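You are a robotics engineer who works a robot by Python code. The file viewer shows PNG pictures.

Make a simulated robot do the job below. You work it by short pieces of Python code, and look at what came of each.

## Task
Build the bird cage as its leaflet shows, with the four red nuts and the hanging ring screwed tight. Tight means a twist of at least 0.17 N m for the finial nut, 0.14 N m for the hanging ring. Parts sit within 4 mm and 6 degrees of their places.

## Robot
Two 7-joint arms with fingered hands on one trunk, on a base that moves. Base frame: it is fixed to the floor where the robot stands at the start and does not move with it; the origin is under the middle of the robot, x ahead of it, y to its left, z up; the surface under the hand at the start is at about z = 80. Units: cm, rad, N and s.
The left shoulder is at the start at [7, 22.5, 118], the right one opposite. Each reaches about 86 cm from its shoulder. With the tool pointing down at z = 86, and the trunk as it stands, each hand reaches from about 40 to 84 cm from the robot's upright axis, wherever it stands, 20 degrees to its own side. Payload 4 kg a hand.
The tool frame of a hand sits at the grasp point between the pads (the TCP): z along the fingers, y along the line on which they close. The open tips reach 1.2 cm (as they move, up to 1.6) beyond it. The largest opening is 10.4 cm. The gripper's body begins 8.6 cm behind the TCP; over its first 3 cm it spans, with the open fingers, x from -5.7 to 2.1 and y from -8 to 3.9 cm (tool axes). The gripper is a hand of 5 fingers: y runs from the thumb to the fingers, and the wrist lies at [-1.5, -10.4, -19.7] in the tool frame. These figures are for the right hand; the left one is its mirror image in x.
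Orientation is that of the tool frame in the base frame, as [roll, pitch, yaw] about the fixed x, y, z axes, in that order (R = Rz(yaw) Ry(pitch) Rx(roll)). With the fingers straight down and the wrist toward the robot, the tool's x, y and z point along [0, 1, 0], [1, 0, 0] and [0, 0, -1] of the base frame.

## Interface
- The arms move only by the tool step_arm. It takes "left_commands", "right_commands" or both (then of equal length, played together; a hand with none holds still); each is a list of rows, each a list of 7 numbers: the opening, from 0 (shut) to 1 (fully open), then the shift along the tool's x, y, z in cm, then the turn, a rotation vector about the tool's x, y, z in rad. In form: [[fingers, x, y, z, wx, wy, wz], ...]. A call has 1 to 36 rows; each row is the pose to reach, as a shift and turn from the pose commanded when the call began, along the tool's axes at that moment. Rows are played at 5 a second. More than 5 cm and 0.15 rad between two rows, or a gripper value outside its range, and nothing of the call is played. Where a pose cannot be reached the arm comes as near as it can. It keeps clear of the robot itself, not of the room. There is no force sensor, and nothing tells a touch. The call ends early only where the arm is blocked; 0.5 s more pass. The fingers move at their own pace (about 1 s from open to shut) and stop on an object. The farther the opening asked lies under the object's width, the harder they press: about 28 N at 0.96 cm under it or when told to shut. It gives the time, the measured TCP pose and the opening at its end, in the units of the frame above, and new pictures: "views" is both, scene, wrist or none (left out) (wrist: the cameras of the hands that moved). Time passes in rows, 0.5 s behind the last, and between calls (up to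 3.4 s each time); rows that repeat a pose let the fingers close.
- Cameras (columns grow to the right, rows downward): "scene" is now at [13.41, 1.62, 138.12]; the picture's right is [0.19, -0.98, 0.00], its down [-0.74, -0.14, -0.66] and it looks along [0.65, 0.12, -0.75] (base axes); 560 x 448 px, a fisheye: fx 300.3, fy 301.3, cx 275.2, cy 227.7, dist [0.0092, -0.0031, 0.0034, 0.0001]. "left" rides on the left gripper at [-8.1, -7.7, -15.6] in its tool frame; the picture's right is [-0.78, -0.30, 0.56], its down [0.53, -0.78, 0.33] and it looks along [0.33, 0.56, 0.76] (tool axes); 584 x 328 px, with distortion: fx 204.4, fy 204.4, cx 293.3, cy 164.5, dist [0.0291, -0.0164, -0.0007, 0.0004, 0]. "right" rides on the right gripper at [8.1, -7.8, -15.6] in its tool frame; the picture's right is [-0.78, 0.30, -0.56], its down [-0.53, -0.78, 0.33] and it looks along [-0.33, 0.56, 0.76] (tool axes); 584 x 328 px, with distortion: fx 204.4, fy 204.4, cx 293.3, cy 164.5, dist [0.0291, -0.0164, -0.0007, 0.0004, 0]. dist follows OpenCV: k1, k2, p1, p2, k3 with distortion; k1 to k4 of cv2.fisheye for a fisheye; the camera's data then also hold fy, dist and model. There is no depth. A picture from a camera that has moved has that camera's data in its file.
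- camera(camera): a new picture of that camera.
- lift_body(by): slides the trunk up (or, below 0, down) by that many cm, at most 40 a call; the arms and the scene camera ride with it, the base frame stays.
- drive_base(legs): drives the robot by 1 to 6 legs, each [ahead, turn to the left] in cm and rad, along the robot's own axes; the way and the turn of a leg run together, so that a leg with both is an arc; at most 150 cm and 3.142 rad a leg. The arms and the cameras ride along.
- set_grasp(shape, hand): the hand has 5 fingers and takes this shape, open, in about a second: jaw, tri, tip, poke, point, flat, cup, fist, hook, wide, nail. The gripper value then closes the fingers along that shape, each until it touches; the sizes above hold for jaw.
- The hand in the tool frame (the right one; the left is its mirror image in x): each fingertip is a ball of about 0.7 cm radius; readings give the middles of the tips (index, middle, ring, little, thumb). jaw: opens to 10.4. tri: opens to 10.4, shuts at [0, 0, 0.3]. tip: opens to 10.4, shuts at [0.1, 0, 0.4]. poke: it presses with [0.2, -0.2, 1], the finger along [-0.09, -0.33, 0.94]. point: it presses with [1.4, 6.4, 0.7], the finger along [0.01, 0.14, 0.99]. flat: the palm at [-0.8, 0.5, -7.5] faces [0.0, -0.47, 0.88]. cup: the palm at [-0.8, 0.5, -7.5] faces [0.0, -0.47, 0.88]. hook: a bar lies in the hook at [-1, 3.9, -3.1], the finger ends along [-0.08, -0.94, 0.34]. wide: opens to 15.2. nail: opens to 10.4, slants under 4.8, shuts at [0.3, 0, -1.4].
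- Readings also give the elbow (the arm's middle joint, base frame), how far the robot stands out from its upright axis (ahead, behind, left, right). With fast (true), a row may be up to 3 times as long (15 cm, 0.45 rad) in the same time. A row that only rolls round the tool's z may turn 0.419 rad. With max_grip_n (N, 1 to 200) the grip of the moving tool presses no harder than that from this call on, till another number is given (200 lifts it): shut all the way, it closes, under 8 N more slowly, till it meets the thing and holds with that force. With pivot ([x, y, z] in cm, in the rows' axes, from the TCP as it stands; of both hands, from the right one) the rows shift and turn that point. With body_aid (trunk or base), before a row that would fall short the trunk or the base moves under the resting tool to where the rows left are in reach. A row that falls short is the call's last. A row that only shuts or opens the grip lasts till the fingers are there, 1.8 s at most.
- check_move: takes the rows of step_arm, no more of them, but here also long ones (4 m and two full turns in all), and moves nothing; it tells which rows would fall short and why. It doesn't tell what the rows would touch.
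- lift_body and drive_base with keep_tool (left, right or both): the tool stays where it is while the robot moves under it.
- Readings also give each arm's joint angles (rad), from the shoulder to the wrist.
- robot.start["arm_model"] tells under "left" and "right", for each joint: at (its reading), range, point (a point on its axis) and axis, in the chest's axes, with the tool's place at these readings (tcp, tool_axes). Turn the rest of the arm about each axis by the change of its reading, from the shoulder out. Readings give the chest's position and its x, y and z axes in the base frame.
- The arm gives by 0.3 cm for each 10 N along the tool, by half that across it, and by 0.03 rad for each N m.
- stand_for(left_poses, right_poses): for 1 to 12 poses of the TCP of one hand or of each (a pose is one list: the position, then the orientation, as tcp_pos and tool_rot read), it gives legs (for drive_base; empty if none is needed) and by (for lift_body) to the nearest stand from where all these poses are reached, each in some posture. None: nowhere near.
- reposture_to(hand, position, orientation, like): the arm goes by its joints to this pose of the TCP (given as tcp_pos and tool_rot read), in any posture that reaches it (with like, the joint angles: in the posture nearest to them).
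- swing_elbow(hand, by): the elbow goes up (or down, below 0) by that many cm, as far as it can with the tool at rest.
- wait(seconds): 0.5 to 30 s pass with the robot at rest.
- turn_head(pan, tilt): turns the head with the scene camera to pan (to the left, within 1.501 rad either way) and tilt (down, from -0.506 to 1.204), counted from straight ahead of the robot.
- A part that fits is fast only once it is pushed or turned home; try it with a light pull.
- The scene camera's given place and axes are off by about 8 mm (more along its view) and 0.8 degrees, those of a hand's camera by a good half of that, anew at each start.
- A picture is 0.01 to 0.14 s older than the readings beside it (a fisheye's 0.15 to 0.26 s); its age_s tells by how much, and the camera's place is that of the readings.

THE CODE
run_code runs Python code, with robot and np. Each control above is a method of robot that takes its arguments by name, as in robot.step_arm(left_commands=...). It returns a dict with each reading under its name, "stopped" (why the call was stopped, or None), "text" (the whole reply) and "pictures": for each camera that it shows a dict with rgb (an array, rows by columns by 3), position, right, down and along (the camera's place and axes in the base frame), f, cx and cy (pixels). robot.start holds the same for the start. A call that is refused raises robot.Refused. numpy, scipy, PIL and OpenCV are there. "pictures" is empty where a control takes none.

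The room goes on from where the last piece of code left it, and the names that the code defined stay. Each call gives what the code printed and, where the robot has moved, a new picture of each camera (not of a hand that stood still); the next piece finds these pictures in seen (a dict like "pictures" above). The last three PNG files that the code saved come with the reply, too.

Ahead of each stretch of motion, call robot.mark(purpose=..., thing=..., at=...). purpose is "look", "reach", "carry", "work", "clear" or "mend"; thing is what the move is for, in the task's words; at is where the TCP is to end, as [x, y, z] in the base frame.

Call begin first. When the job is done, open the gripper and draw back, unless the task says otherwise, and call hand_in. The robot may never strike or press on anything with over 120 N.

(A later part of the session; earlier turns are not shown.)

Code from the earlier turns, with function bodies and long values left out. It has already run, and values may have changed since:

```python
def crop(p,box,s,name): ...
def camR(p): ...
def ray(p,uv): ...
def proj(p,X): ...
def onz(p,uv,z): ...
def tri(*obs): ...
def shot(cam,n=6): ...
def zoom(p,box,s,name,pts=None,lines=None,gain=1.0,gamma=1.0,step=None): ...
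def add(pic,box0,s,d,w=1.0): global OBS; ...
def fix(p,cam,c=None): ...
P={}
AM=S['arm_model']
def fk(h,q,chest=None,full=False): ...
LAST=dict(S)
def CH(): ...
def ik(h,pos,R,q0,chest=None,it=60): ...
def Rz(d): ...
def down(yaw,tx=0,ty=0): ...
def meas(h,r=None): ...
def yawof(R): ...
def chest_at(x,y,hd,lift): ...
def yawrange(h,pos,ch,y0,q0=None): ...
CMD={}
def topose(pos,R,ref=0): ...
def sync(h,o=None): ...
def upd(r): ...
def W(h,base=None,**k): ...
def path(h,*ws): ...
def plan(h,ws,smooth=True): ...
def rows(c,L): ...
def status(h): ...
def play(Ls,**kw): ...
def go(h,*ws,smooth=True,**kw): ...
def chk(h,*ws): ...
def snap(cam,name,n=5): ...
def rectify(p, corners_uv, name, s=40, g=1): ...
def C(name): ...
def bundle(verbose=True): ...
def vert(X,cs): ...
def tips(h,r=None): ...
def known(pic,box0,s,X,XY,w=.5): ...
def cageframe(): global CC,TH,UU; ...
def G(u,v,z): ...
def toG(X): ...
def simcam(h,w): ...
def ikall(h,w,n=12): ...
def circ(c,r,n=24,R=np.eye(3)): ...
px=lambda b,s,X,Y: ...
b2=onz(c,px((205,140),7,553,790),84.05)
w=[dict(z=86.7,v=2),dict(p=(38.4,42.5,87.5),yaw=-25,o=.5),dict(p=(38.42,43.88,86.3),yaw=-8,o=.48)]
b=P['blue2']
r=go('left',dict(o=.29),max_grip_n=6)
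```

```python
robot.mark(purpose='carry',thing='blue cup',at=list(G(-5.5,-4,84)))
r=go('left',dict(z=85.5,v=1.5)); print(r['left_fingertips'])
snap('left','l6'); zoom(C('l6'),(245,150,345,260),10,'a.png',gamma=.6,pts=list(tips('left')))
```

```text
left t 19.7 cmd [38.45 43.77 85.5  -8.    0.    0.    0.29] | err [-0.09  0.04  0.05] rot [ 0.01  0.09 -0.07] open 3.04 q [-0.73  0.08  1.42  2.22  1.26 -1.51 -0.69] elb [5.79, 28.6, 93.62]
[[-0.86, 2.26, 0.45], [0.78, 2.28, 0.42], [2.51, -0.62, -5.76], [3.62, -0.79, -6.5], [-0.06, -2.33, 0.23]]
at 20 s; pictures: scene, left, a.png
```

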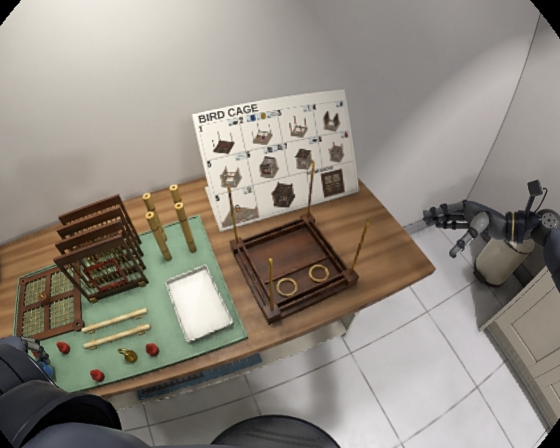

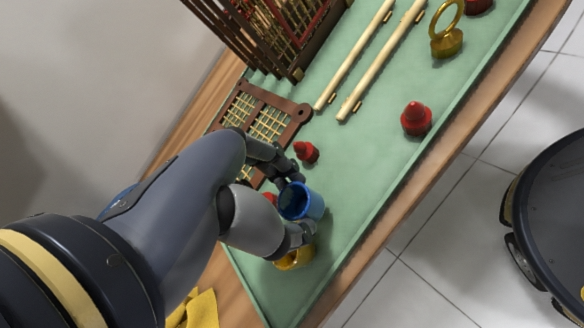

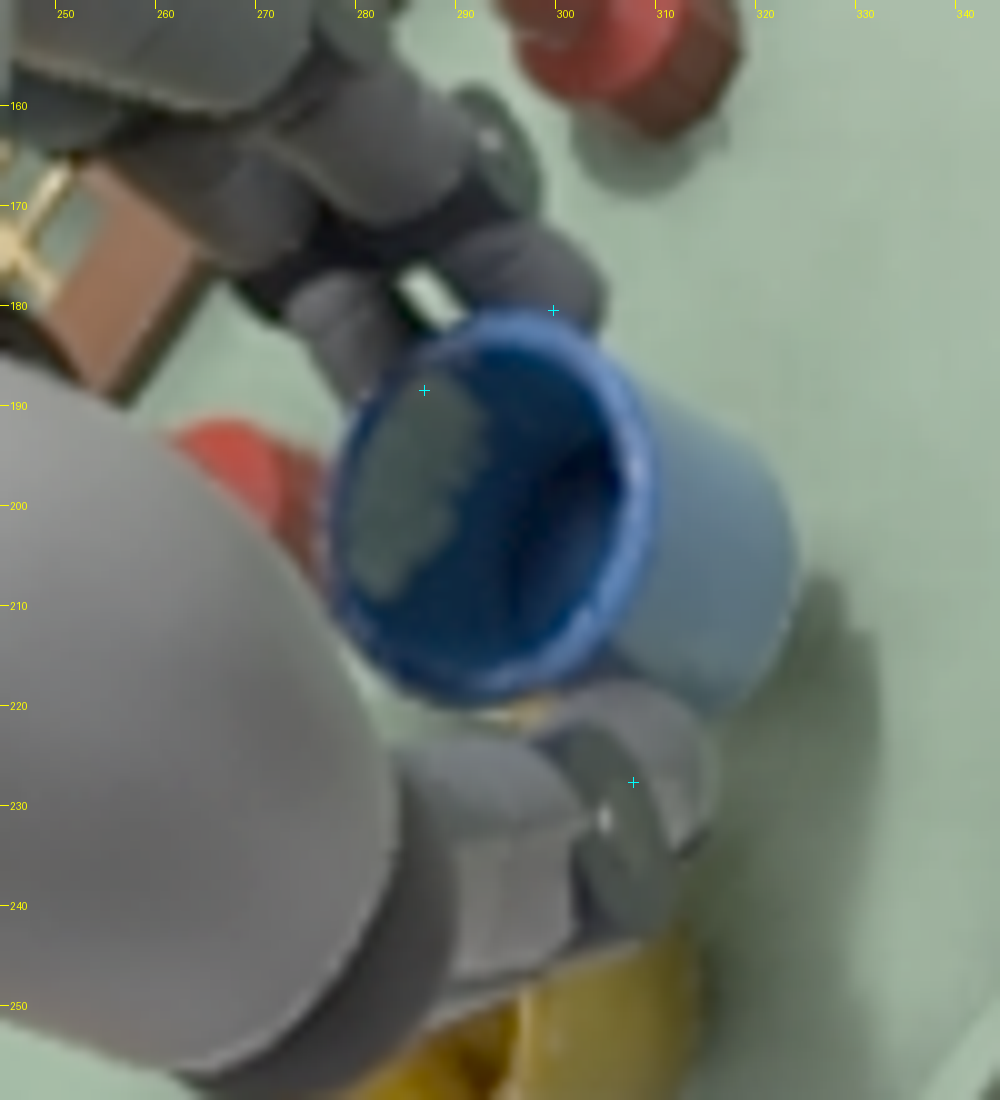

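```python
def shot(cam,n=5):
    rs=[robot.camera(camera=cam) for i in range(n)]; ps=[r['pictures'][cam] for r in rs]
    p=dict(ps[-1]); p['rgb']=np.clip(np.mean([q['rgb'].astype(float) for q in ps],0)+.5,0,255).astype(np.uint8)
    p['cmd']={h:CMD[h].copy() for h in CMD}; p['read']=dict(LAST); return p
def seg(a,b,r0,r1,n=6): return [np.r_[np.array(a)+(np.array(b)-a)*t,r0+(r1-r0)*t] for t in np.linspace(0,1,n)]
def handmodel(h,half=2.3,shape='tri'):
    s=[]
    s+=seg((0,-half,.3),(0,-half-1.2,-2.2),.8,1.0,3)+seg((0,-half-1.2,-2.2),(0,-half*.6-3.6,-6),1.0,1.5,4)+seg((0,-half*.6-3.6,-6),(0,-6,-10),1.5,2,4)
    xs=[(-.9,-1.2),(.9,.7)] if shape=='tri' else [(-.6,-1.2),(1.1,.7),(2.8,2.8)]
    for x,xk in xs: s+=seg((x,half,.4),(x,half*.8+1.8,-3.5),.7,.85,4)+seg((x,half*.8+1.8,-3.5),(xk,2.5,-8),.85,1.1,4)
    for x in(2.8,4.6): s+=seg((x,3,-4.5),(x,2.5,-8),.9,1.1,3)+seg((x-.5,-.7,-5.6),(x,3,-4.5),.8,.9,3)
    for x in(-.5,1.8,4.1): s+=seg((x,2,-8.5),(x*.6+.6,-5.5,-12.5),1.6,2.4,6)
    s+=seg((1.5,-6.5,-14.3),(1.5,-10.4,-19.7),3.3,3.7,4)
    s+=seg((-1,-7.7,-16.5),(-8.1,-7.7,-16.8),.8,.8,6)+[np.array([-8.6,-8.4,-16.6,2.4])]
    s=np.array(s)
    if h=='right': s[:,0]*=-1
    return s
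def dseg(X,a,b):
    a=np.array(a,float);d=np.array(b)-a; t=np.clip((X-a)@d/(d@d),0,1); return np.linalg.norm(X-a-t[:,None]*d,axis=1)
OBST={}
for k in('FL','FR','NL','NR'):
    OBST['rod'+k]=(P['b'+k],P['r'+k],.35); OBST['tube'+k]=(P['t'+k]-[0,0,15],P['t'+k]-[0,0,.5],1.1)
for i in range(4):
    for dz in(0,4,8): OBST['w%d_%d'%(i+1,dz)]=(P['w%dL'%(i+1)]-[0,0,dz+.3],P['w%dR'%(i+1)]-[0,0,dz+.3],.5)
lf=[tri((C('sc1'),a),(C('r2'),b))[0] for a,b in[((192,112),(129,53)),((222,229),(201,155.5)),((358,193),(336,100))]]
lf.append(lf[0]+lf[2]-lf[1]); print('leaflet',toG(np.array(lf)))
for t in np.linspace(0,1,8): OBST['leaf%.1f'%t]=(lf[1]+(lf[0]-lf[1])*t,lf[2]+(lf[3]-lf[2])*t,.5)
def clear(h,L,half=2.3,shape='tri',skip=(),q=None,show=4):
    q=np.array(LAST[h+'_joint angles']) if q is None else q; hm=handmodel(h,half,shape); worst={}; lo,hi=np.array(AM[h]['range']).T; bad=0; mgs=[]
    for i,w in enumerate(L):
        R=down(*w[3:6]); q,e,er,mg=ik(h,w[:3],R,q,it=11); bad=max(bad,e); mgs.append(mg)
        pts=fk(h,q,None,True)[2]; arm=np.array(seg(pts[3],pts[5],4.8,3.4,10))
        X=np.r_[hm[:,:3]@R.T+w[:3],arm[:,:3]]; rad=np.r_[hm[:,3],arm[:,3]]
        for n,(a,b,r_) in OBST.items():
            if any(n.startswith(s) for s in skip): continue
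            d=dseg(X,a,b)-rad-r_; j=d.argmin(); n=n.split('_')[0]
            if n not in worst or d[j]<worst[n][0]: worst[n]=(round(d[j],1),i,'arm' if j>=len(hm) else tuple(np.round(hm[j,:3],0).tolist()))
    print('ik err',round(bad,2),'margin',round(min(mgs),2),'q',q,'elbow',pts[3],[(n,float(v[0]),v[1],v[2]) for n,v in sorted(worst.items(),key=lambda a:a[1][0])[:show]])
    return q
rr=P['ringR']
w=[dict(p=(40,41,96)),dict(p=(46,22,105),yaw=-15,v=4.5),dict(p=(56,-6,106.5),yaw=-15,v=4.5),dict(p=(rr[0],rr[1],105),yaw=-15)]
w2=[dict(z=86)]
clear('left',plan('left',w+w2)); chk('left',*(w+w2))
```

```text
leaflet [[ 31.96  10.47 106.67]
 [ 16.89  10.96  81.06]
 [ 14.41 -30.17  79.8 ]
 [ 29.48 -30.66 105.42]]
ik err 20.05 margin 0.01 q [-1.14  2.56  0.95  2.01  0.83 -1.18  2.12] elbow [ 55.33  25.88 129.09] [('rodNL', 4.2, 25, (2.0, -9.0, -18.0)), ('rodNR', 4.5, 25, (-0.0, 0.0, -9.0)), ('rodFR', 11.0, 25, (1.0, 4.0, -4.0)), ('w1', 11.8, 5, (5.0, 3.0, -4.0))]
left hand would fall short: row 2, 3, 4, 5 (row 2: joint 4 at its end (1 is at the shoulder); short by 17.4 cm and 0.087 rad; another posture of the arm reaches the last pose; with body_aid the robot looks for a place from which the rows are in reach)
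left fingertips at the last pose, as now bent (base frame): [[62.4, -18.6, 85.7], [62.8, -16.9, 85.7], [60.5, -14.6, 91.9], [60.5, -13.4, 92.6], [58.2, -16.5, 85.8]]
at 20 s; pictures: scene
```

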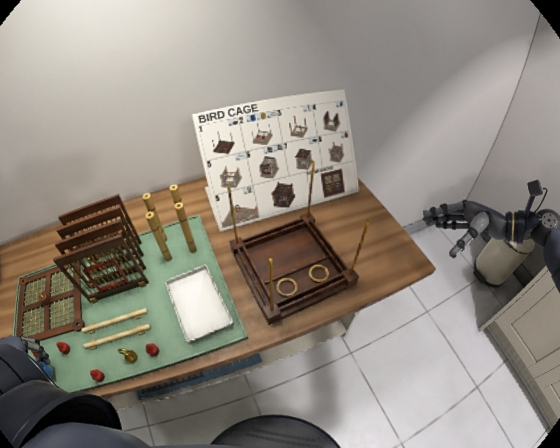

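```python
w=[dict(p=(41,45,92),yaw=-18),dict(p=(52,43,104),yaw=-42,v=4.5),dict(p=(60,22,106),yaw=-50,v=4.5),dict(p=(60.5,-6,106),yaw=-30,v=4.5),dict(p=(rr[0],rr[1],104.5),yaw=-18)]
L=plan('left',w+w2); print(len(L))
clear('left',L); r=robot.check_move(left_commands=rows(CMD['left'],L)); print(r['text'])
```

```text
29
ik err 19.61 margin 0.01 q [-1.14  2.56  0.94  2.01  0.81 -1.14  2.08] elbow [ 55.33  25.89 129.08] [('rodNL', 3.9, 28, (2.0, -9.0, -18.0)), ('rodNR', 4.4, 26, (-0.0, 0.0, -9.0)), ('w1', 5.7, 7, (1.0, 2.0, 0.0)), ('w2', 7.6, 8, (1.0, 2.0, 0.0))]
left hand would fall short: row 22, 23, 24, 25, 26, 27, 28, 29 (row 22: joint 1, 2 at its end (1 is at the shoulder); short by 2.5 cm and 0.052 rad; another posture of the arm reaches the last pose; with body_aid the robot looks for a place from which the rows are in reach)
left fingertips at the last pose, as now bent (base frame): [[62.3, -18.7, 85.7], [62.8, -17.1, 85.7], [60.6, -14.6, 91.9], [60.7, -13.4, 92.6], [58.2, -16.4, 85.8]]
at 20 s; pictures: scene
```

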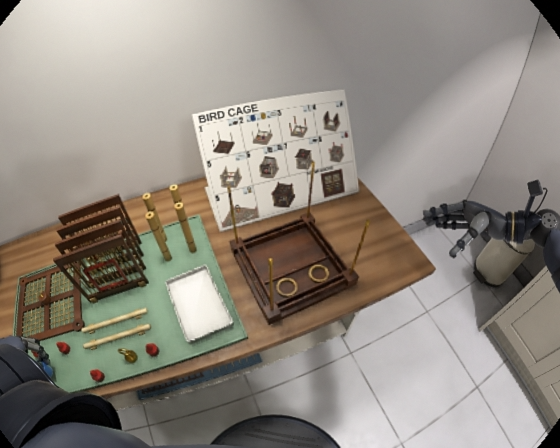

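```python
def trace(h,L,q=None,every=2):
    q=np.array(LAST[h+'_joint angles']) if q is None else q
    for i,w in enumerate(L):
        q,e,er,mg=ik(h,w[:3],down(*w[3:6]),q,it=11)
        if i%every==0 or i==len(L)-1: print(i,w[:4],q,round(e,1),fk(h,q,None,True)[2][3])
def chkL(h,L):
    r=robot.check_move(**{h+'_commands':rows(CMD[h],L if len(L)<=36 else L[np.linspace(0,len(L)-1,36).round().astype(int)])}); print(r['text'].split('\n')[0][:400])
w=[dict(p=(40.5,42.5,89),yaw=-12,v=3),dict(p=(47,29,90),yaw=-35,v=4.5),dict(p=(54,12,94),yaw=-45,v=4.5),dict(p=(57,6,105),yaw=-35,v=4.5),dict(p=(60,-8,106),yaw=-22,v=4.5),dict(p=(rr[0],rr[1],104.5),yaw=-18)]
L=plan('left',w+w2); print(len(L)); trace('left',L)
clear('left',L); chkL('left',L)
```

```text
28
0 [38.7  43.61 85.94 -8.5 ] [-0.72  0.09  1.41  2.23  1.26 -1.52 -0.68] 0.0 [ 6.25 28.74 93.62]
2 [ 40.65  41.81  88.62 -12.94] [-0.72  0.17  1.41  2.29  1.3  -1.58 -0.61] 0.0 [ 7.35 31.16 94.01]
4 [ 43.75  35.75  89.5  -23.5 ] [-0.7   0.24  1.26  2.4   1.29 -1.59 -0.55] 0.0 [ 9.11 32.94 93.84]
6 [ 46.94  28.99  90.14 -34.06] [-0.65  0.37  1.05  2.48  1.25 -1.58 -0.45] 0.0 [12.56 35.81 93.78]
8 [ 49.8  22.2  91.6 -39. ] [-0.54  0.55  0.79  2.5   1.15 -1.56 -0.2 ] 1.5 [18.36 39.19 94.23]
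10 [ 52.6  15.4  93.2 -43. ] [-0.32  0.79  0.43  2.5   1.05 -1.52  0.09] 1.7 [27.36 42.23 96.37]
12 [ 55.    10.    97.67 -41.67] [ 0.17  1.01 -0.    2.5   1.07 -1.55  0.45] 0.9 [ 38.3   42.75 101.33]
14 [ 56.94   5.62 104.15 -35.02] [ 0.81  0.96 -0.44  2.46  1.13 -1.75  0.77] 0.0 [ 47.9   38.26 106.06]
16 [ 58.5  -1.  105.5 -28.5] [ 1.14  0.77 -0.81  2.34  1.02 -1.83  1.03] 0.0 [ 53.68  31.72 109.3 ]
18 [ 59.85  -7.89 105.81 -22.48] [ 1.35  0.59 -1.08  2.17  0.96 -1.83  1.24] 0.0 [ 56.91  25.31 113.15]
20 [ 60.31 -14.11 105.   -19.33] [ 1.49  0.43 -1.27  2.01  0.95 -1.77  1.38] 0.0 [ 58.1   19.8  116.33]
22 [ 60.46 -17.17 100.8  -18.  ] [ 1.51  0.36 -1.43  1.93  0.91 -1.67  1.48] 0.0 [ 58.19  17.45 116.57]
24 [ 60.46 -17.17  93.4  -18.  ] [ 1.42  0.37 -1.58  1.92  0.78 -1.55  1.56] 0.0 [ 57.91  17.77 113.7 ]
26 [ 60.46 -17.17  86.92 -18.  ] [ 1.32  0.36 -1.66  1.86  0.64 -1.46  1.59] 0.0 [ 57.25  17.69 110.35]
27 [ 60.46 -17.17  86.   -18.  ] [ 1.3   0.35 -1.67  1.85  0.62 -1.45  1.59] 0.0 [ 57.09  17.69 109.71]
ik err 1.91 margin 0.01 q [ 1.3   0.35 -1.67  1.85  0.62 -1.45  1.59] elbow [ 57.09  17.69 109.71] [('rodNL', 1.9, 27, 'arm'), ('rodNR', 4.4, 25, (-0.0, 0.0, -9.0)), ('w1', 5.2, 9, (5.0, 3.0, -4.0)), ('tubeNL', 9.2, 11, (5.0, 3.0, -4.0))]
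left hand would fall short: row 9, 10, 11, 12, 13, 14, 15, 16, 17, 18, 19, 20, 21, 22, 23, 24, 25, 26, 27, 28 (row 9: joint 4 at its end (1 is at the shoulder); short by 3.9 cm and 0.035 rad; another posture of the arm reaches the last pose; with body_aid the robot looks for a place from which the rows are in reach)
at 20 s; pictures: scene
```

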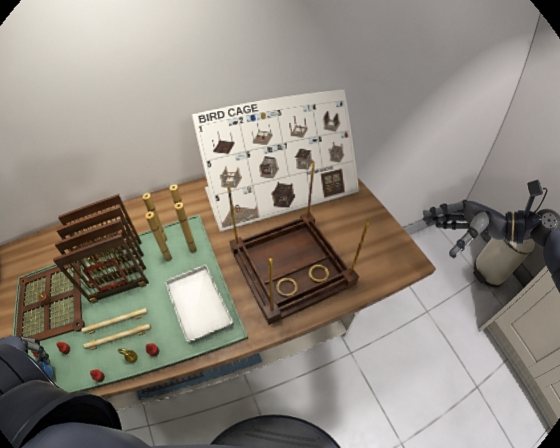

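```python
import copy
save=dict(LAST)
for lift in(10,16,22):
    LAST['chest position']=list(np.array(save['chest position'])+[0,0,lift])
    q=ik('left',CMD['left'][:3],down(*CMD['left'][3:6]),save['left_joint angles'])[0]
    print('lift',lift,q,ik('right',CMD['right'][:3],down(*CMD['right'][3:6]),save['right_joint angles']))
    clear('left',L,q=q); trace('left',L,q=q,every=4)
LAST.update(save)
```

```text
lift 10 [-0.63 -0.03  1.27  2.03  1.11 -1.36 -0.93] (array([ 0.41,  0.68, -0.25,  1.37, -1.42,  1.24, -2.99]), np.float64(0.006738212976243739), np.float64(0.001752869975607611), np.float64(0.009999999999999787))
ik err 0.0 margin 0.04 q [ 0.65  0.26 -1.16  1.68  0.11 -1.44  1.15] elbow [ 46.42  18.09 103.02] [('rodNL', 0.9, 27, 'arm'), ('rodNR', 4.4, 25, (-0.0, 0.0, -9.0)), ('w1', 5.2, 9, (5.0, 3.0, -4.0)), ('tubeNL', 9.2, 11, (5.0, 3.0, -4.0))]
0 [38.7  43.61 85.94 -8.5 ] [-0.63 -0.02  1.27  2.04  1.12 -1.36 -0.92] 0.0 [  7.36  24.39 101.33]
4 [ 43.75  35.75  89.5  -23.5 ] [-0.62  0.05  1.09  2.23  1.09 -1.46 -0.84] 0.0 [  8.71  26.48 101.07]
8 [ 49.8  22.2  91.6 -39. ] [-0.5   0.19  0.65  2.39  0.88 -1.5  -0.6 ] 0.0 [13.94 29.09 99.44]
12 [ 55.    10.    97.67 -41.67] [-0.12  0.39  0.16  2.45  0.64 -1.66 -0.11] 0.0 [27.36 30.32 97.89]
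16 [ 58.5  -1.  105.5 -28.5] [ 0.49  0.44 -0.44  2.37  0.46 -1.93  0.56] 0.0 [ 44.2   25.7  102.54]
20 [ 60.31 -14.11 105.   -19.33] [ 0.8   0.22 -0.86  2.02  0.3  -1.92  0.93] 0.0 [ 50.06  16.   106.65]
24 [ 60.46 -17.17  93.4  -18.  ] [ 0.72  0.25 -1.09  1.82  0.19 -1.62  1.1 ] 0.0 [ 48.26  17.25 104.68]
27 [ 60.46 -17.17  86.   -18.  ] [ 0.65  0.26 -1.16  1.68  0.11 -1.44  1.15] 0.0 [ 46.42  18.09 103.02]
lift 16 [-0.6  -0.05  1.2   1.87  1.09 -1.23 -1.06] (array([ 0.38,  0.56, -0.17,  1.21, -1.51,  1.28, -2.99]), np.float64(0.619824720118109), np.float64(0.1613184210799634), np.float64(0.009999999999999787))
ik err 0.0 margin 0.1 q [ 0.31  0.05 -0.78  1.53 -0.2  -1.25  0.81] elbow [ 36.11  14.64 103.29] [('rodNL', 2.3, 27, 'arm'), ('rodNR', 4.4, 25, (-0.0, 0.0, -9.0)), ('w1', 5.2, 9, (5.0, 3.0, -4.0)), ('tubeNL', 9.2, 11, (5.0, 3.0, -4.0))]
0 [38.7  43.61 85.94 -8.5 ] [-0.6  -0.05  1.2   1.88  1.09 -1.24 -1.05] 0.0 [  8.13  23.29 106.59]
4 [ 43.75  35.75  89.5  -23.5 ] [-0.59 -0.01  1.02  2.08  1.03 -1.35 -0.98] 0.0 [  8.95  24.27 106.31]
8 [ 49.8  22.2  91.6 -39. ] [-0.5   0.07  0.62  2.25  0.81 -1.39 -0.79] 0.0 [ 12.65  25.21 104.7 ]
12 [ 55.    10.    97.67 -41.67] [-0.22  0.17  0.2   2.34  0.52 -1.55 -0.37] 0.0 [ 21.97  25.03 102.28]
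16 [ 58.5  -1.  105.5 -28.5] [ 0.19  0.17 -0.26  2.32  0.15 -1.81  0.19] 0.0 [ 34.43  19.9  102.69]
20 [ 60.31 -14.11 105.   -19.33] [ 0.41 -0.03 -0.58  1.98 -0.14 -1.79  0.5 ] 0.0 [ 38.54  11.11 104.81]
24 [ 60.46 -17.17  93.4  -18.  ] [ 0.33  0.02 -0.72  1.71 -0.19 -1.46  0.71] 0.0 [ 36.65  13.35 103.63]
27 [ 60.46 -17.17  86.   -18.  ] [ 0.31  0.05 -0.78  1.53 -0.2  -1.25  0.81] 0.0 [ 36.11  14.64 103.29]
lift 22 [-0.56 -0.04  1.14  1.68  1.09 -1.11 -1.19] (array([ 0.41,  0.47, -0.15,  0.98, -1.54,  1.28, -2.99]), np.float64(1.3801448166158121), np.float64(0.35935112073691344), np.float64(0.009999999999999787))
ik err 0.0 margin 0.2 q [ 0.25 -0.01 -0.72  1.34 -0.29 -1.05  0.81] elbow [ 33.98  13.29 108.77] [('rodNL', 3.4, 27, 'arm'), ('rodNR', 4.4, 25, (-0.0, 0.0, -9.0)), ('w1', 5.2, 9, (5.0, 3.0, -4.0)), ('tubeNL', 9.2, 11, (5.0, 3.0, -4.0))]
0 [38.7  43.61 85.94 -8.5 ] [-0.56 -0.04  1.14  1.7   1.09 -1.12 -1.18] 0.0 [  9.28  23.12 111.88]
4 [ 43.75  35.75  89.5  -23.5 ] [-0.56 -0.03  0.96  1.91  1.   -1.22 -1.11] 0.0 [  9.62  23.23 111.71]
8 [ 49.8  22.2  91.6 -39. ] [-0.48  0.01  0.59  2.07  0.78 -1.26 -0.95] 0.0 [ 12.36  23.01 110.35]
12 [ 55.    10.    97.67 -41.67] [-0.29  0.05  0.23  2.2   0.47 -1.39 -0.55] 0.0 [ 18.78  21.96 108.2 ]
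16 [ 58.5  -1.  105.5 -28.5] [ 0.01  0.01 -0.16  2.24  0.03 -1.6  -0.02] 0.0 [ 27.45  16.95 107.37]
20 [ 60.31 -14.11 105.   -19.33] [ 0.23 -0.12 -0.49  1.91 -0.27 -1.58  0.39] 0.0 [ 32.52  10.18 108.98]
24 [ 60.46 -17.17  93.4  -18.  ] [ 0.23 -0.04 -0.64  1.57 -0.28 -1.26  0.67] 0.0 [ 33.21  12.56 108.68]
27 [ 60.46 -17.17  86.   -18.  ] [ 0.25 -0.01 -0.72  1.34 -0.29 -1.05  0.81] 0.0 [ 33.98  13.29 108.77]
at 20 s; pictures: none, as the robot has not moved
```

```python
w=[dict(p=(40.5,42.5,89),yaw=-22,v=3),dict(p=(47.5,29,90),yaw=-62,v=4.5,w=8.3),dict(p=(55,12,94),yaw=-68,v=4.5),dict(p=(58,6,105),yaw=-45,v=4.5),dict(p=(60,-8,106),yaw=-20,v=4.5),dict(p=(rr[0],rr[1],104.5),yaw=-10)]
w2=[dict(z=83.7)]
L=plan('left',w+w2); print(len(L)); trace('left',L)
clear('left',L); chkL('left',L)
```

```text
31
0 [38.7  43.61 85.94 -9.75] [-0.73  0.1   1.41  2.22  1.27 -1.53 -0.7 ] 0.0 [ 6.26 28.97 93.71]
2 [ 40.59  41.98  88.61 -22.25] [-0.75  0.22  1.4   2.22  1.39 -1.61 -0.75] 0.0 [ 7.6  32.81 94.81]
4 [ 43.3  37.1  89.4 -38. ] [-0.74  0.33  1.28  2.27  1.46 -1.64 -0.79] 0.0 [ 9.67 35.63 95.36]
6 [ 46.1  31.7  89.8 -54. ] [-0.71  0.48  1.1   2.31  1.5  -1.63 -0.81] 0.0 [13.24 38.98 96.1 ]
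8 [ 49.   25.6  90.8 -63.2] [-0.62  0.65  0.89  2.35  1.49 -1.57 -0.7 ] 0.0 [18.38 42.   97.07]
10 [ 52.   18.8  92.4 -65.6] [-0.46  0.86  0.61  2.39  1.42 -1.45 -0.44] 0.0 [25.55 44.48 99.06]
12 [ 54.81  12.47  94.49 -66.26] [-0.12  1.1   0.19  2.38  1.38 -1.3  -0.17] 0.0 [ 34.22  45.8  103.6 ]
14 [ 56.5   9.   99.5 -56.5] [ 0.36  1.17 -0.17  2.4   1.32 -1.37  0.22] 0.0 [ 40.48  44.48 106.61]
16 [ 57.94   5.5  104.38 -44.88] [ 0.82  1.02 -0.46  2.39  1.24 -1.61  0.57] 0.0 [ 47.17  39.79 107.46]
18 [ 59.   -1.  105.5 -32.5] [ 1.13  0.8  -0.79  2.32  1.05 -1.77  0.94] 0.0 [ 53.31  32.48 109.35]
20 [ 59.91  -7.89 105.81 -20.73] [ 1.36  0.58 -1.08  2.17  0.96 -1.85  1.27] 0.0 [ 56.99  25.01 113.19]
22 [ 60.31 -14.11 105.   -13.33] [ 1.51  0.4  -1.29  1.99  0.95 -1.83  1.49] 0.0 [ 58.18  18.81 116.87]
24 [ 60.46 -17.17 101.03 -10.  ] [ 1.55  0.32 -1.47  1.9   0.93 -1.73  1.63] 0.0 [ 58.19  16.05 117.76]
26 [ 60.46 -17.17  94.1  -10.  ] [ 1.48  0.32 -1.62  1.89  0.83 -1.62  1.71] 0.0 [ 58.08  16.19 115.46]
28 [ 60.46 -17.17  87.17 -10.  ] [ 1.38  0.31 -1.72  1.84  0.7  -1.53  1.76] 0.0 [ 57.56  15.94 111.94]
30 [ 60.46 -17.17  83.7  -10.  ] [ 1.3   0.3  -1.74  1.8   0.62 -1.49  1.76] 0.0 [ 57.    15.86 109.57]
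ik err 0.0 margin 0.11 q [ 1.3   0.3  -1.74  1.8   0.62 -1.49  1.76] elbow [ 57.    15.86 109.57] [('rodNL', 0.3, 30, 'arm'), ('rodNR', 4.4, 30, (-0.0, -1.0, -10.0)), ('w1', 5.3, 9, (5.0, 3.0, -6.0)), ('tubeNL', 8.9, 11, (5.0, 3.0, -4.0))]
every row is in reach
at 20 s; pictures: scene
```

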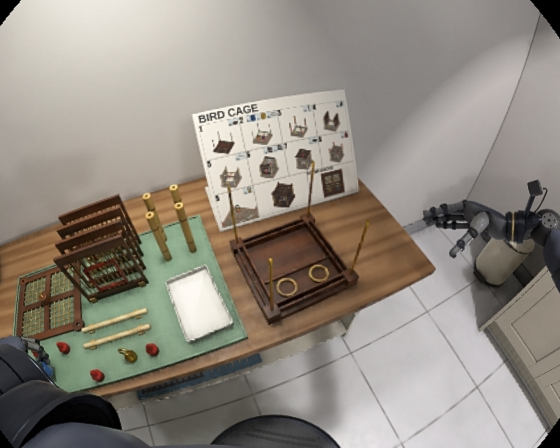

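```python
r=go('left',*w); print(r['left_fingertips'])
snap('left','l7')
```

```text
left t 25.2 cmd [ 60.46 -17.17 104.5  -10.     0.     0.     0.29] | err [-0.02  0.11  0.01] rot [-0.22  0.07  0.1 ] open 2.97 q [ 1.57  0.31 -1.38  1.89  0.97 -1.8   1.59] elb [58.18, 15.57, 118.6]
[[-0.86, 2.26, 0.45], [0.86, 2.33, 0.31], [2.43, -0.7, -5.6], [3.6, -0.8, -6.32], [-0.06, -2.33, 0.23]]
at 25 s; pictures: scene, left
```

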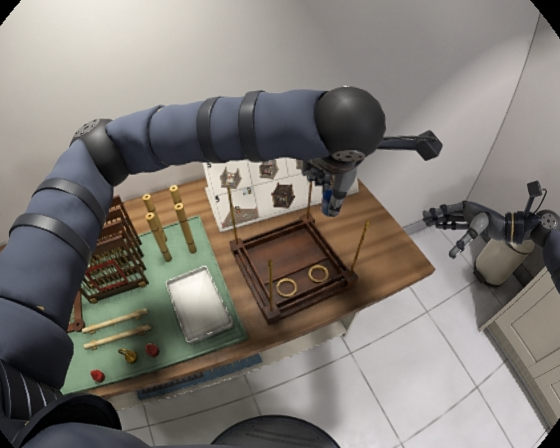

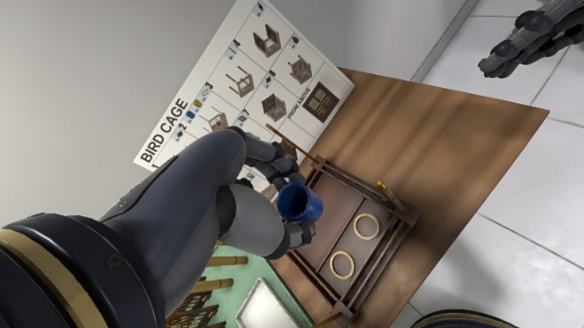

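```python
snap('scene','sc7');snap('right','r7')
def drawhand(pic,box,s,name,h='left',half=2.3,shape='tri'):
    c=C(pic); w=CMD[h]; R=down(*w[3:6]); hm=handmodel(h,half,shape); pts=fk(h,LAST[h+'_joint angles'],None,True)[2]
    A=np.r_[np.c_[hm[:,:3]@R.T+w[:3],hm[:,3]],np.array(seg(pts[3],pts[5],4.8,3.4,6))]; Ls=[]
    for a in A:
        d=a[:3]-c['position']; d/=np.linalg.norm(d); x=np.cross(d,[0,0,1]); x/=np.linalg.norm(x); Ls.append(circ(a[:3],a[3],12,np.c_[x,np.cross(d,x),d]))
    zoom(c,box,s,name,lines=Ls,gamma=.7)
drawhand('sc7',(60,70,460,240),3.5,'a.png')
zoom(C('l7'),(255,110,435,328),6.5,'b.png',gamma=.65,pts=[P[k] for k in('bFR','bNR','bNL','rFR','rNR','ringL','ringR')])
zoom(C('r7'),(0,0,300,280),4.5,'c.png',gamma=.7)
```

```text
at 25 s; pictures: a.png, b.png, c.png
```

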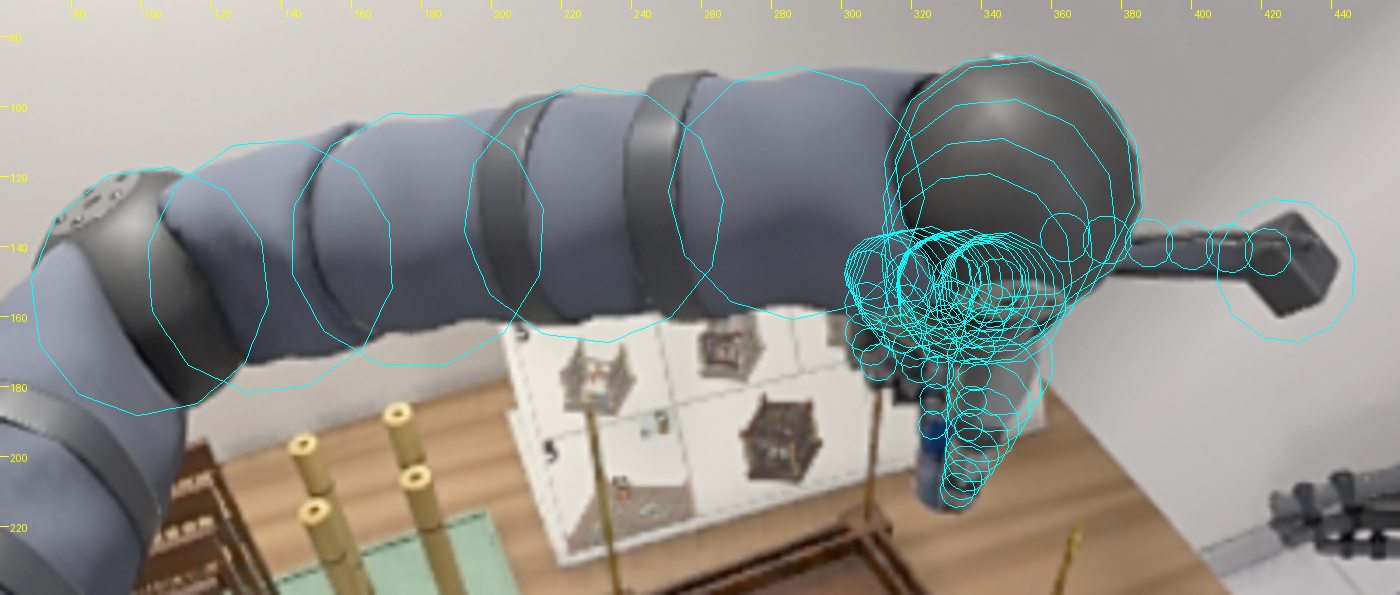

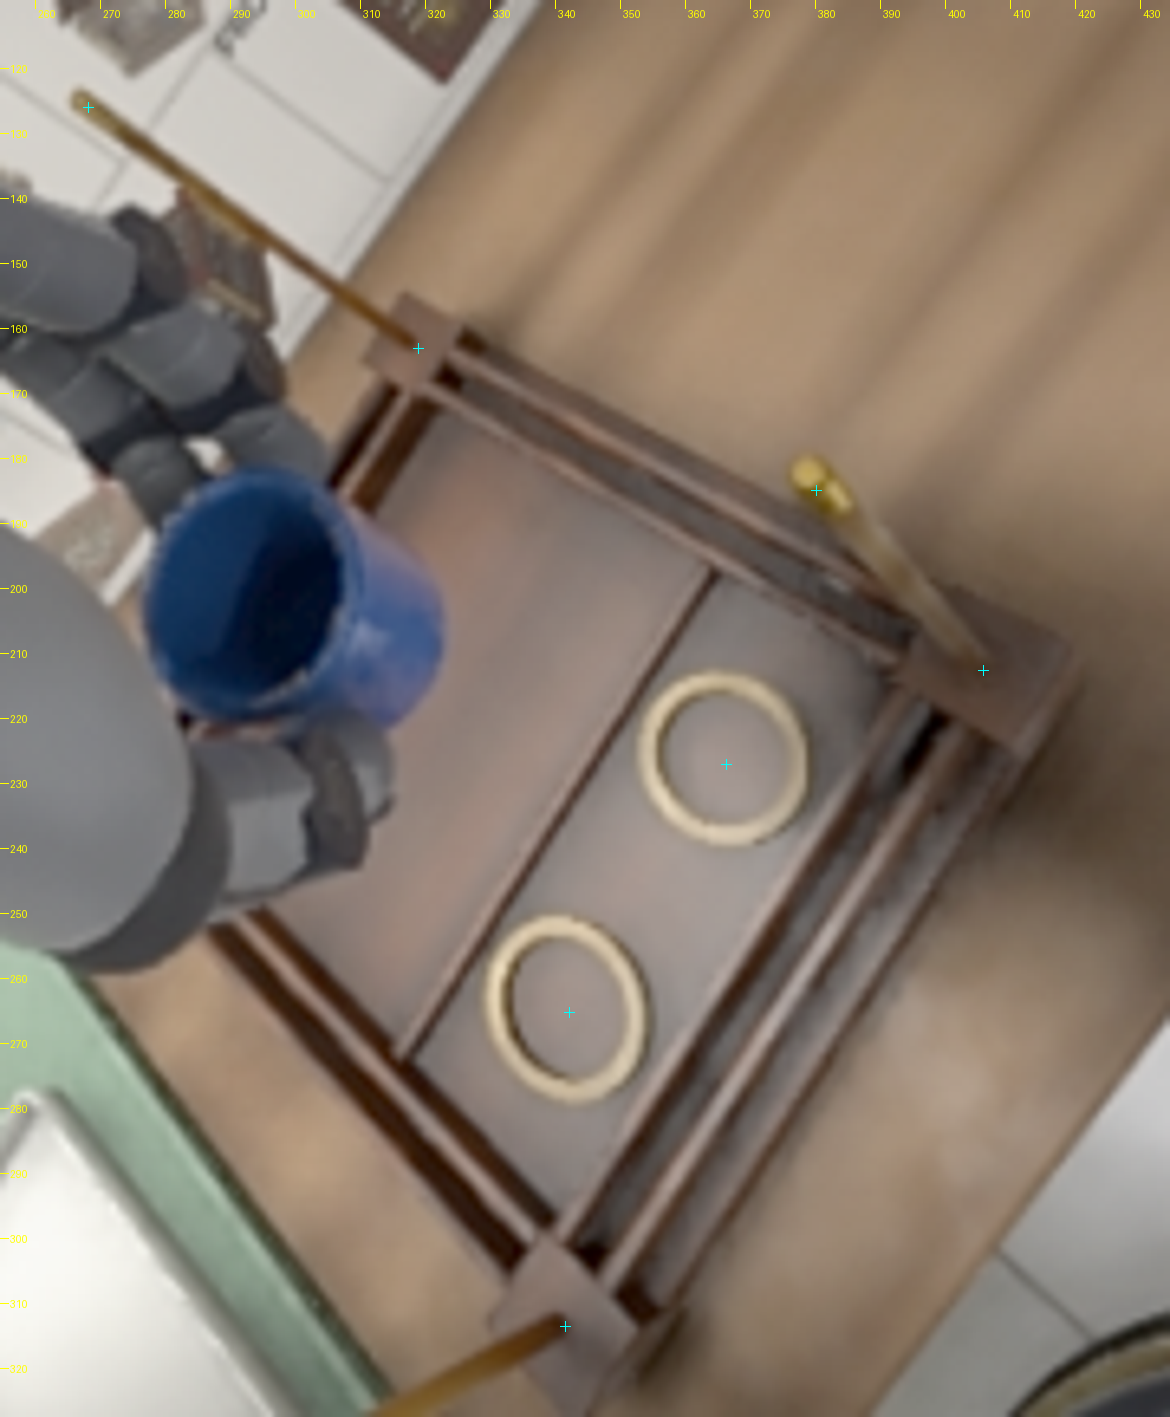

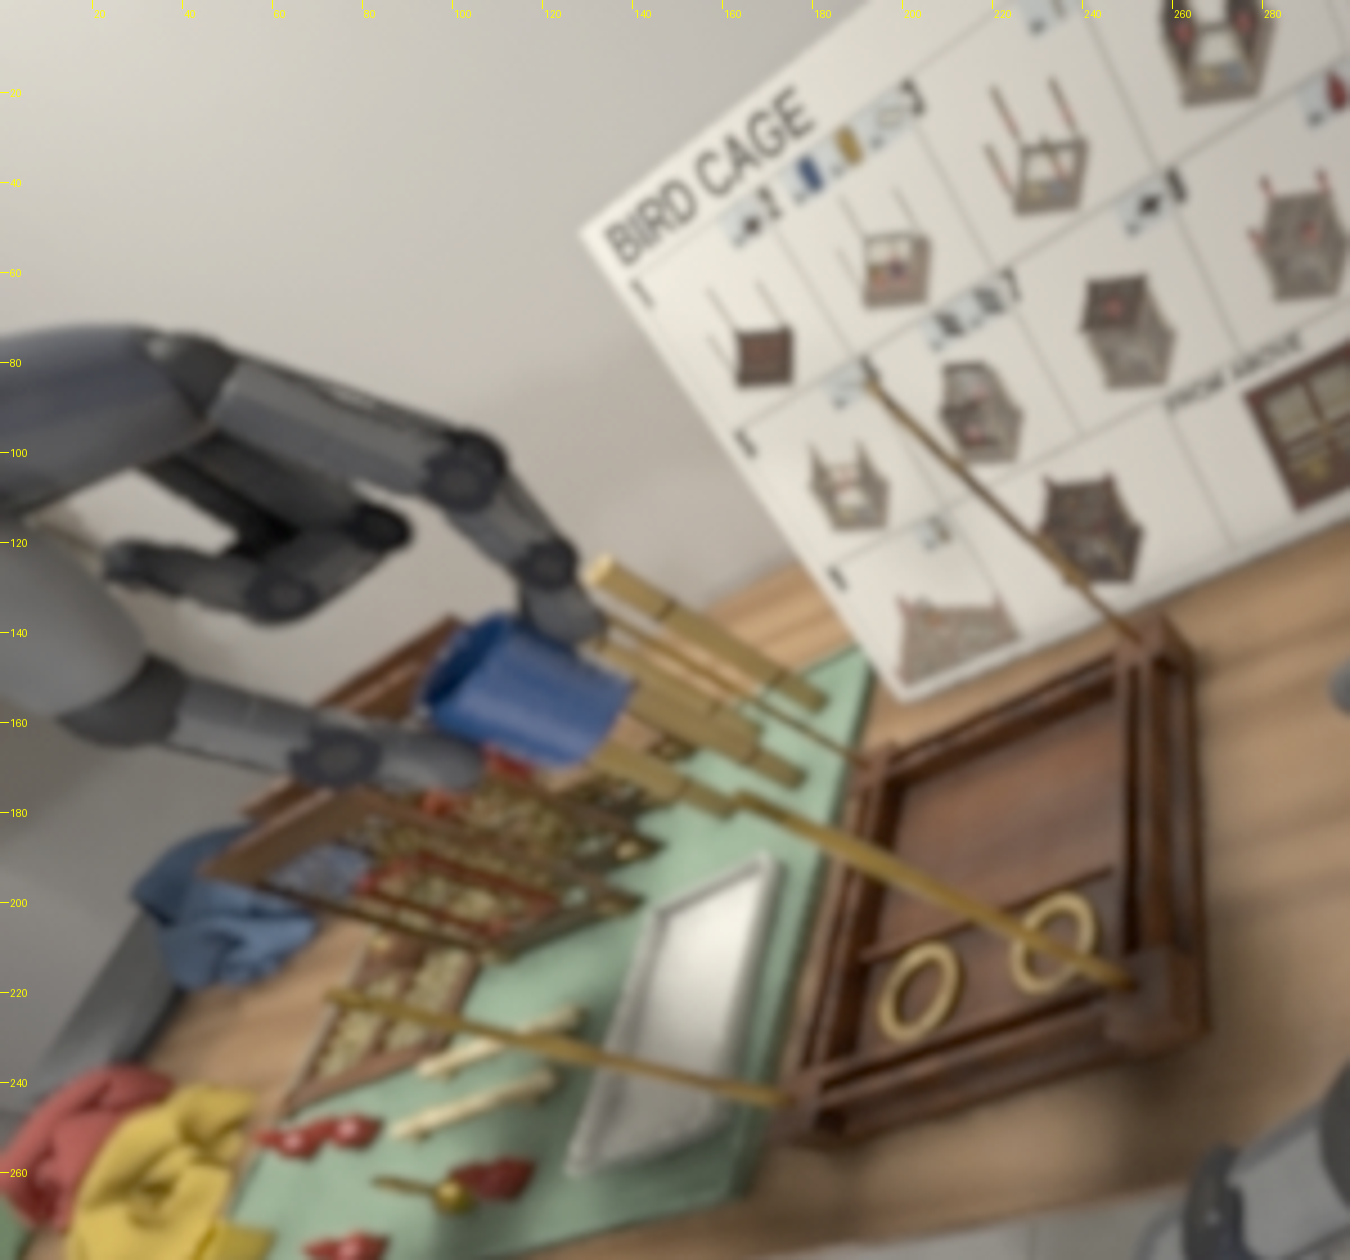

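```python
add('l7',(255,110),6.5,dict(rFR=(79,99),rNR=(806,473),bFR=(414,343),bNR=(978,664),bNL=(562,1323),ringR=(723,758),ringL=(567,1009)))
bundle(['bF','bN','r']); cageframe()
def rect(u0,u1,v0,v1,z): return [G(u0,v0,z),G(u1,v0,z),G(u1,v1,z),G(u0,v1,z),G(u0,v0,z)]
def sq(a,z): return rect(-a,a,-a,a,z)
print(toG(P['ringL']),toG(P['ringR']))
c=C('l7')
Ls=[circ(P[k],rr_) for k in('ringL','ringR') for rr_ in(1.75,2.2)]+[sq(8.9,83.1),sq(10.1,83.1),rect(-10.8,-8.2,-10.8,-8.2,83.36),[G(-2.2,-8.6,82.2),G(-2.2,8.6,82.2)]]
zoom(c,(285,145,425,328),7.5,'b.png',gamma=.65,lines=Ls)
zoom(C('r7'),(160,130,275,260),9,'c.png',gamma=.6,lines=Ls)
zoom(C('sc1'),(220,205,365,330),9,'a.png',gamma=.6,lines=Ls)
```

```text
scene [-0.36  0.33  0.69] [ 0.5 -0.4 -0.2] sd [0.12 0.12 0.11]
left [-0.22  0.1  -0.13] [ 0.09 -0.07  0.12] sd [0.07 0.08 0.1 ]
right [0.15 0.01 0.99] [ 0.1   0.17 -0.44] sd [0.09 0.1  0.1 ]
rms 0.3182944636521242 [('l0', 'n3', array([-0.95,  0.8 ])), ('l0', array([ 56.59,  34.69, 108.93]), array([0.93, 1.81])), ('l0', array([ 56.79,  36.39, 109.31]), array([0.2 , 1.19])), ('r0', 'trNR', array([-0.52, -0.96])), ('r0', 'bFL', array([-0.24,  0.92])), ('sc0', 'bNR', array([-0.47,  0.94])), ('sc1', 'trNR', array([0.27, 1.  ]))]
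bFL [70.19  0.4  83.37] [0.11 0.06 0.09]
bFR [ 76.51 -17.5   83.37] [0.12 0.07 0.09]
bNL [52.24 -5.91 83.36] [0.09 0.06 0.09]
bNR [ 58.59 -23.79  83.39] [0.1  0.08 0.09]
rFL [ 70.19   0.44 100.52] [0.1  0.06 0.08]
rFR [ 76.52 -17.47 100.45] [0.12 0.07 0.09]
rNL [ 52.22  -5.91 100.63] [0.09 0.06 0.08]
rNR [ 58.58 -23.77 100.53] [0.1  0.07 0.08]
rfFL [63.57 62.95 81.64] [0.55 0.79 0.69]
rfNL [45.39 56.89 81.77] [0.12 0.23 0.25]
rfNR [51.27 38.82 81.69] [0.1  0.07 0.13]
ringL [57.9  -9.72 82.24] [0.1  0.07 0.1 ]
ringR [ 60.57 -17.21  82.2 ] [0.1  0.07 0.11]
cage [ 64.38 -11.7   83.37] 19.42360005944354 19.003509302102298 18.978697026616864
[-5.46  4.02 82.24] [-5.43 -3.93 82.2 ]
at 25 s; pictures: b.png, c.png, a.png
```

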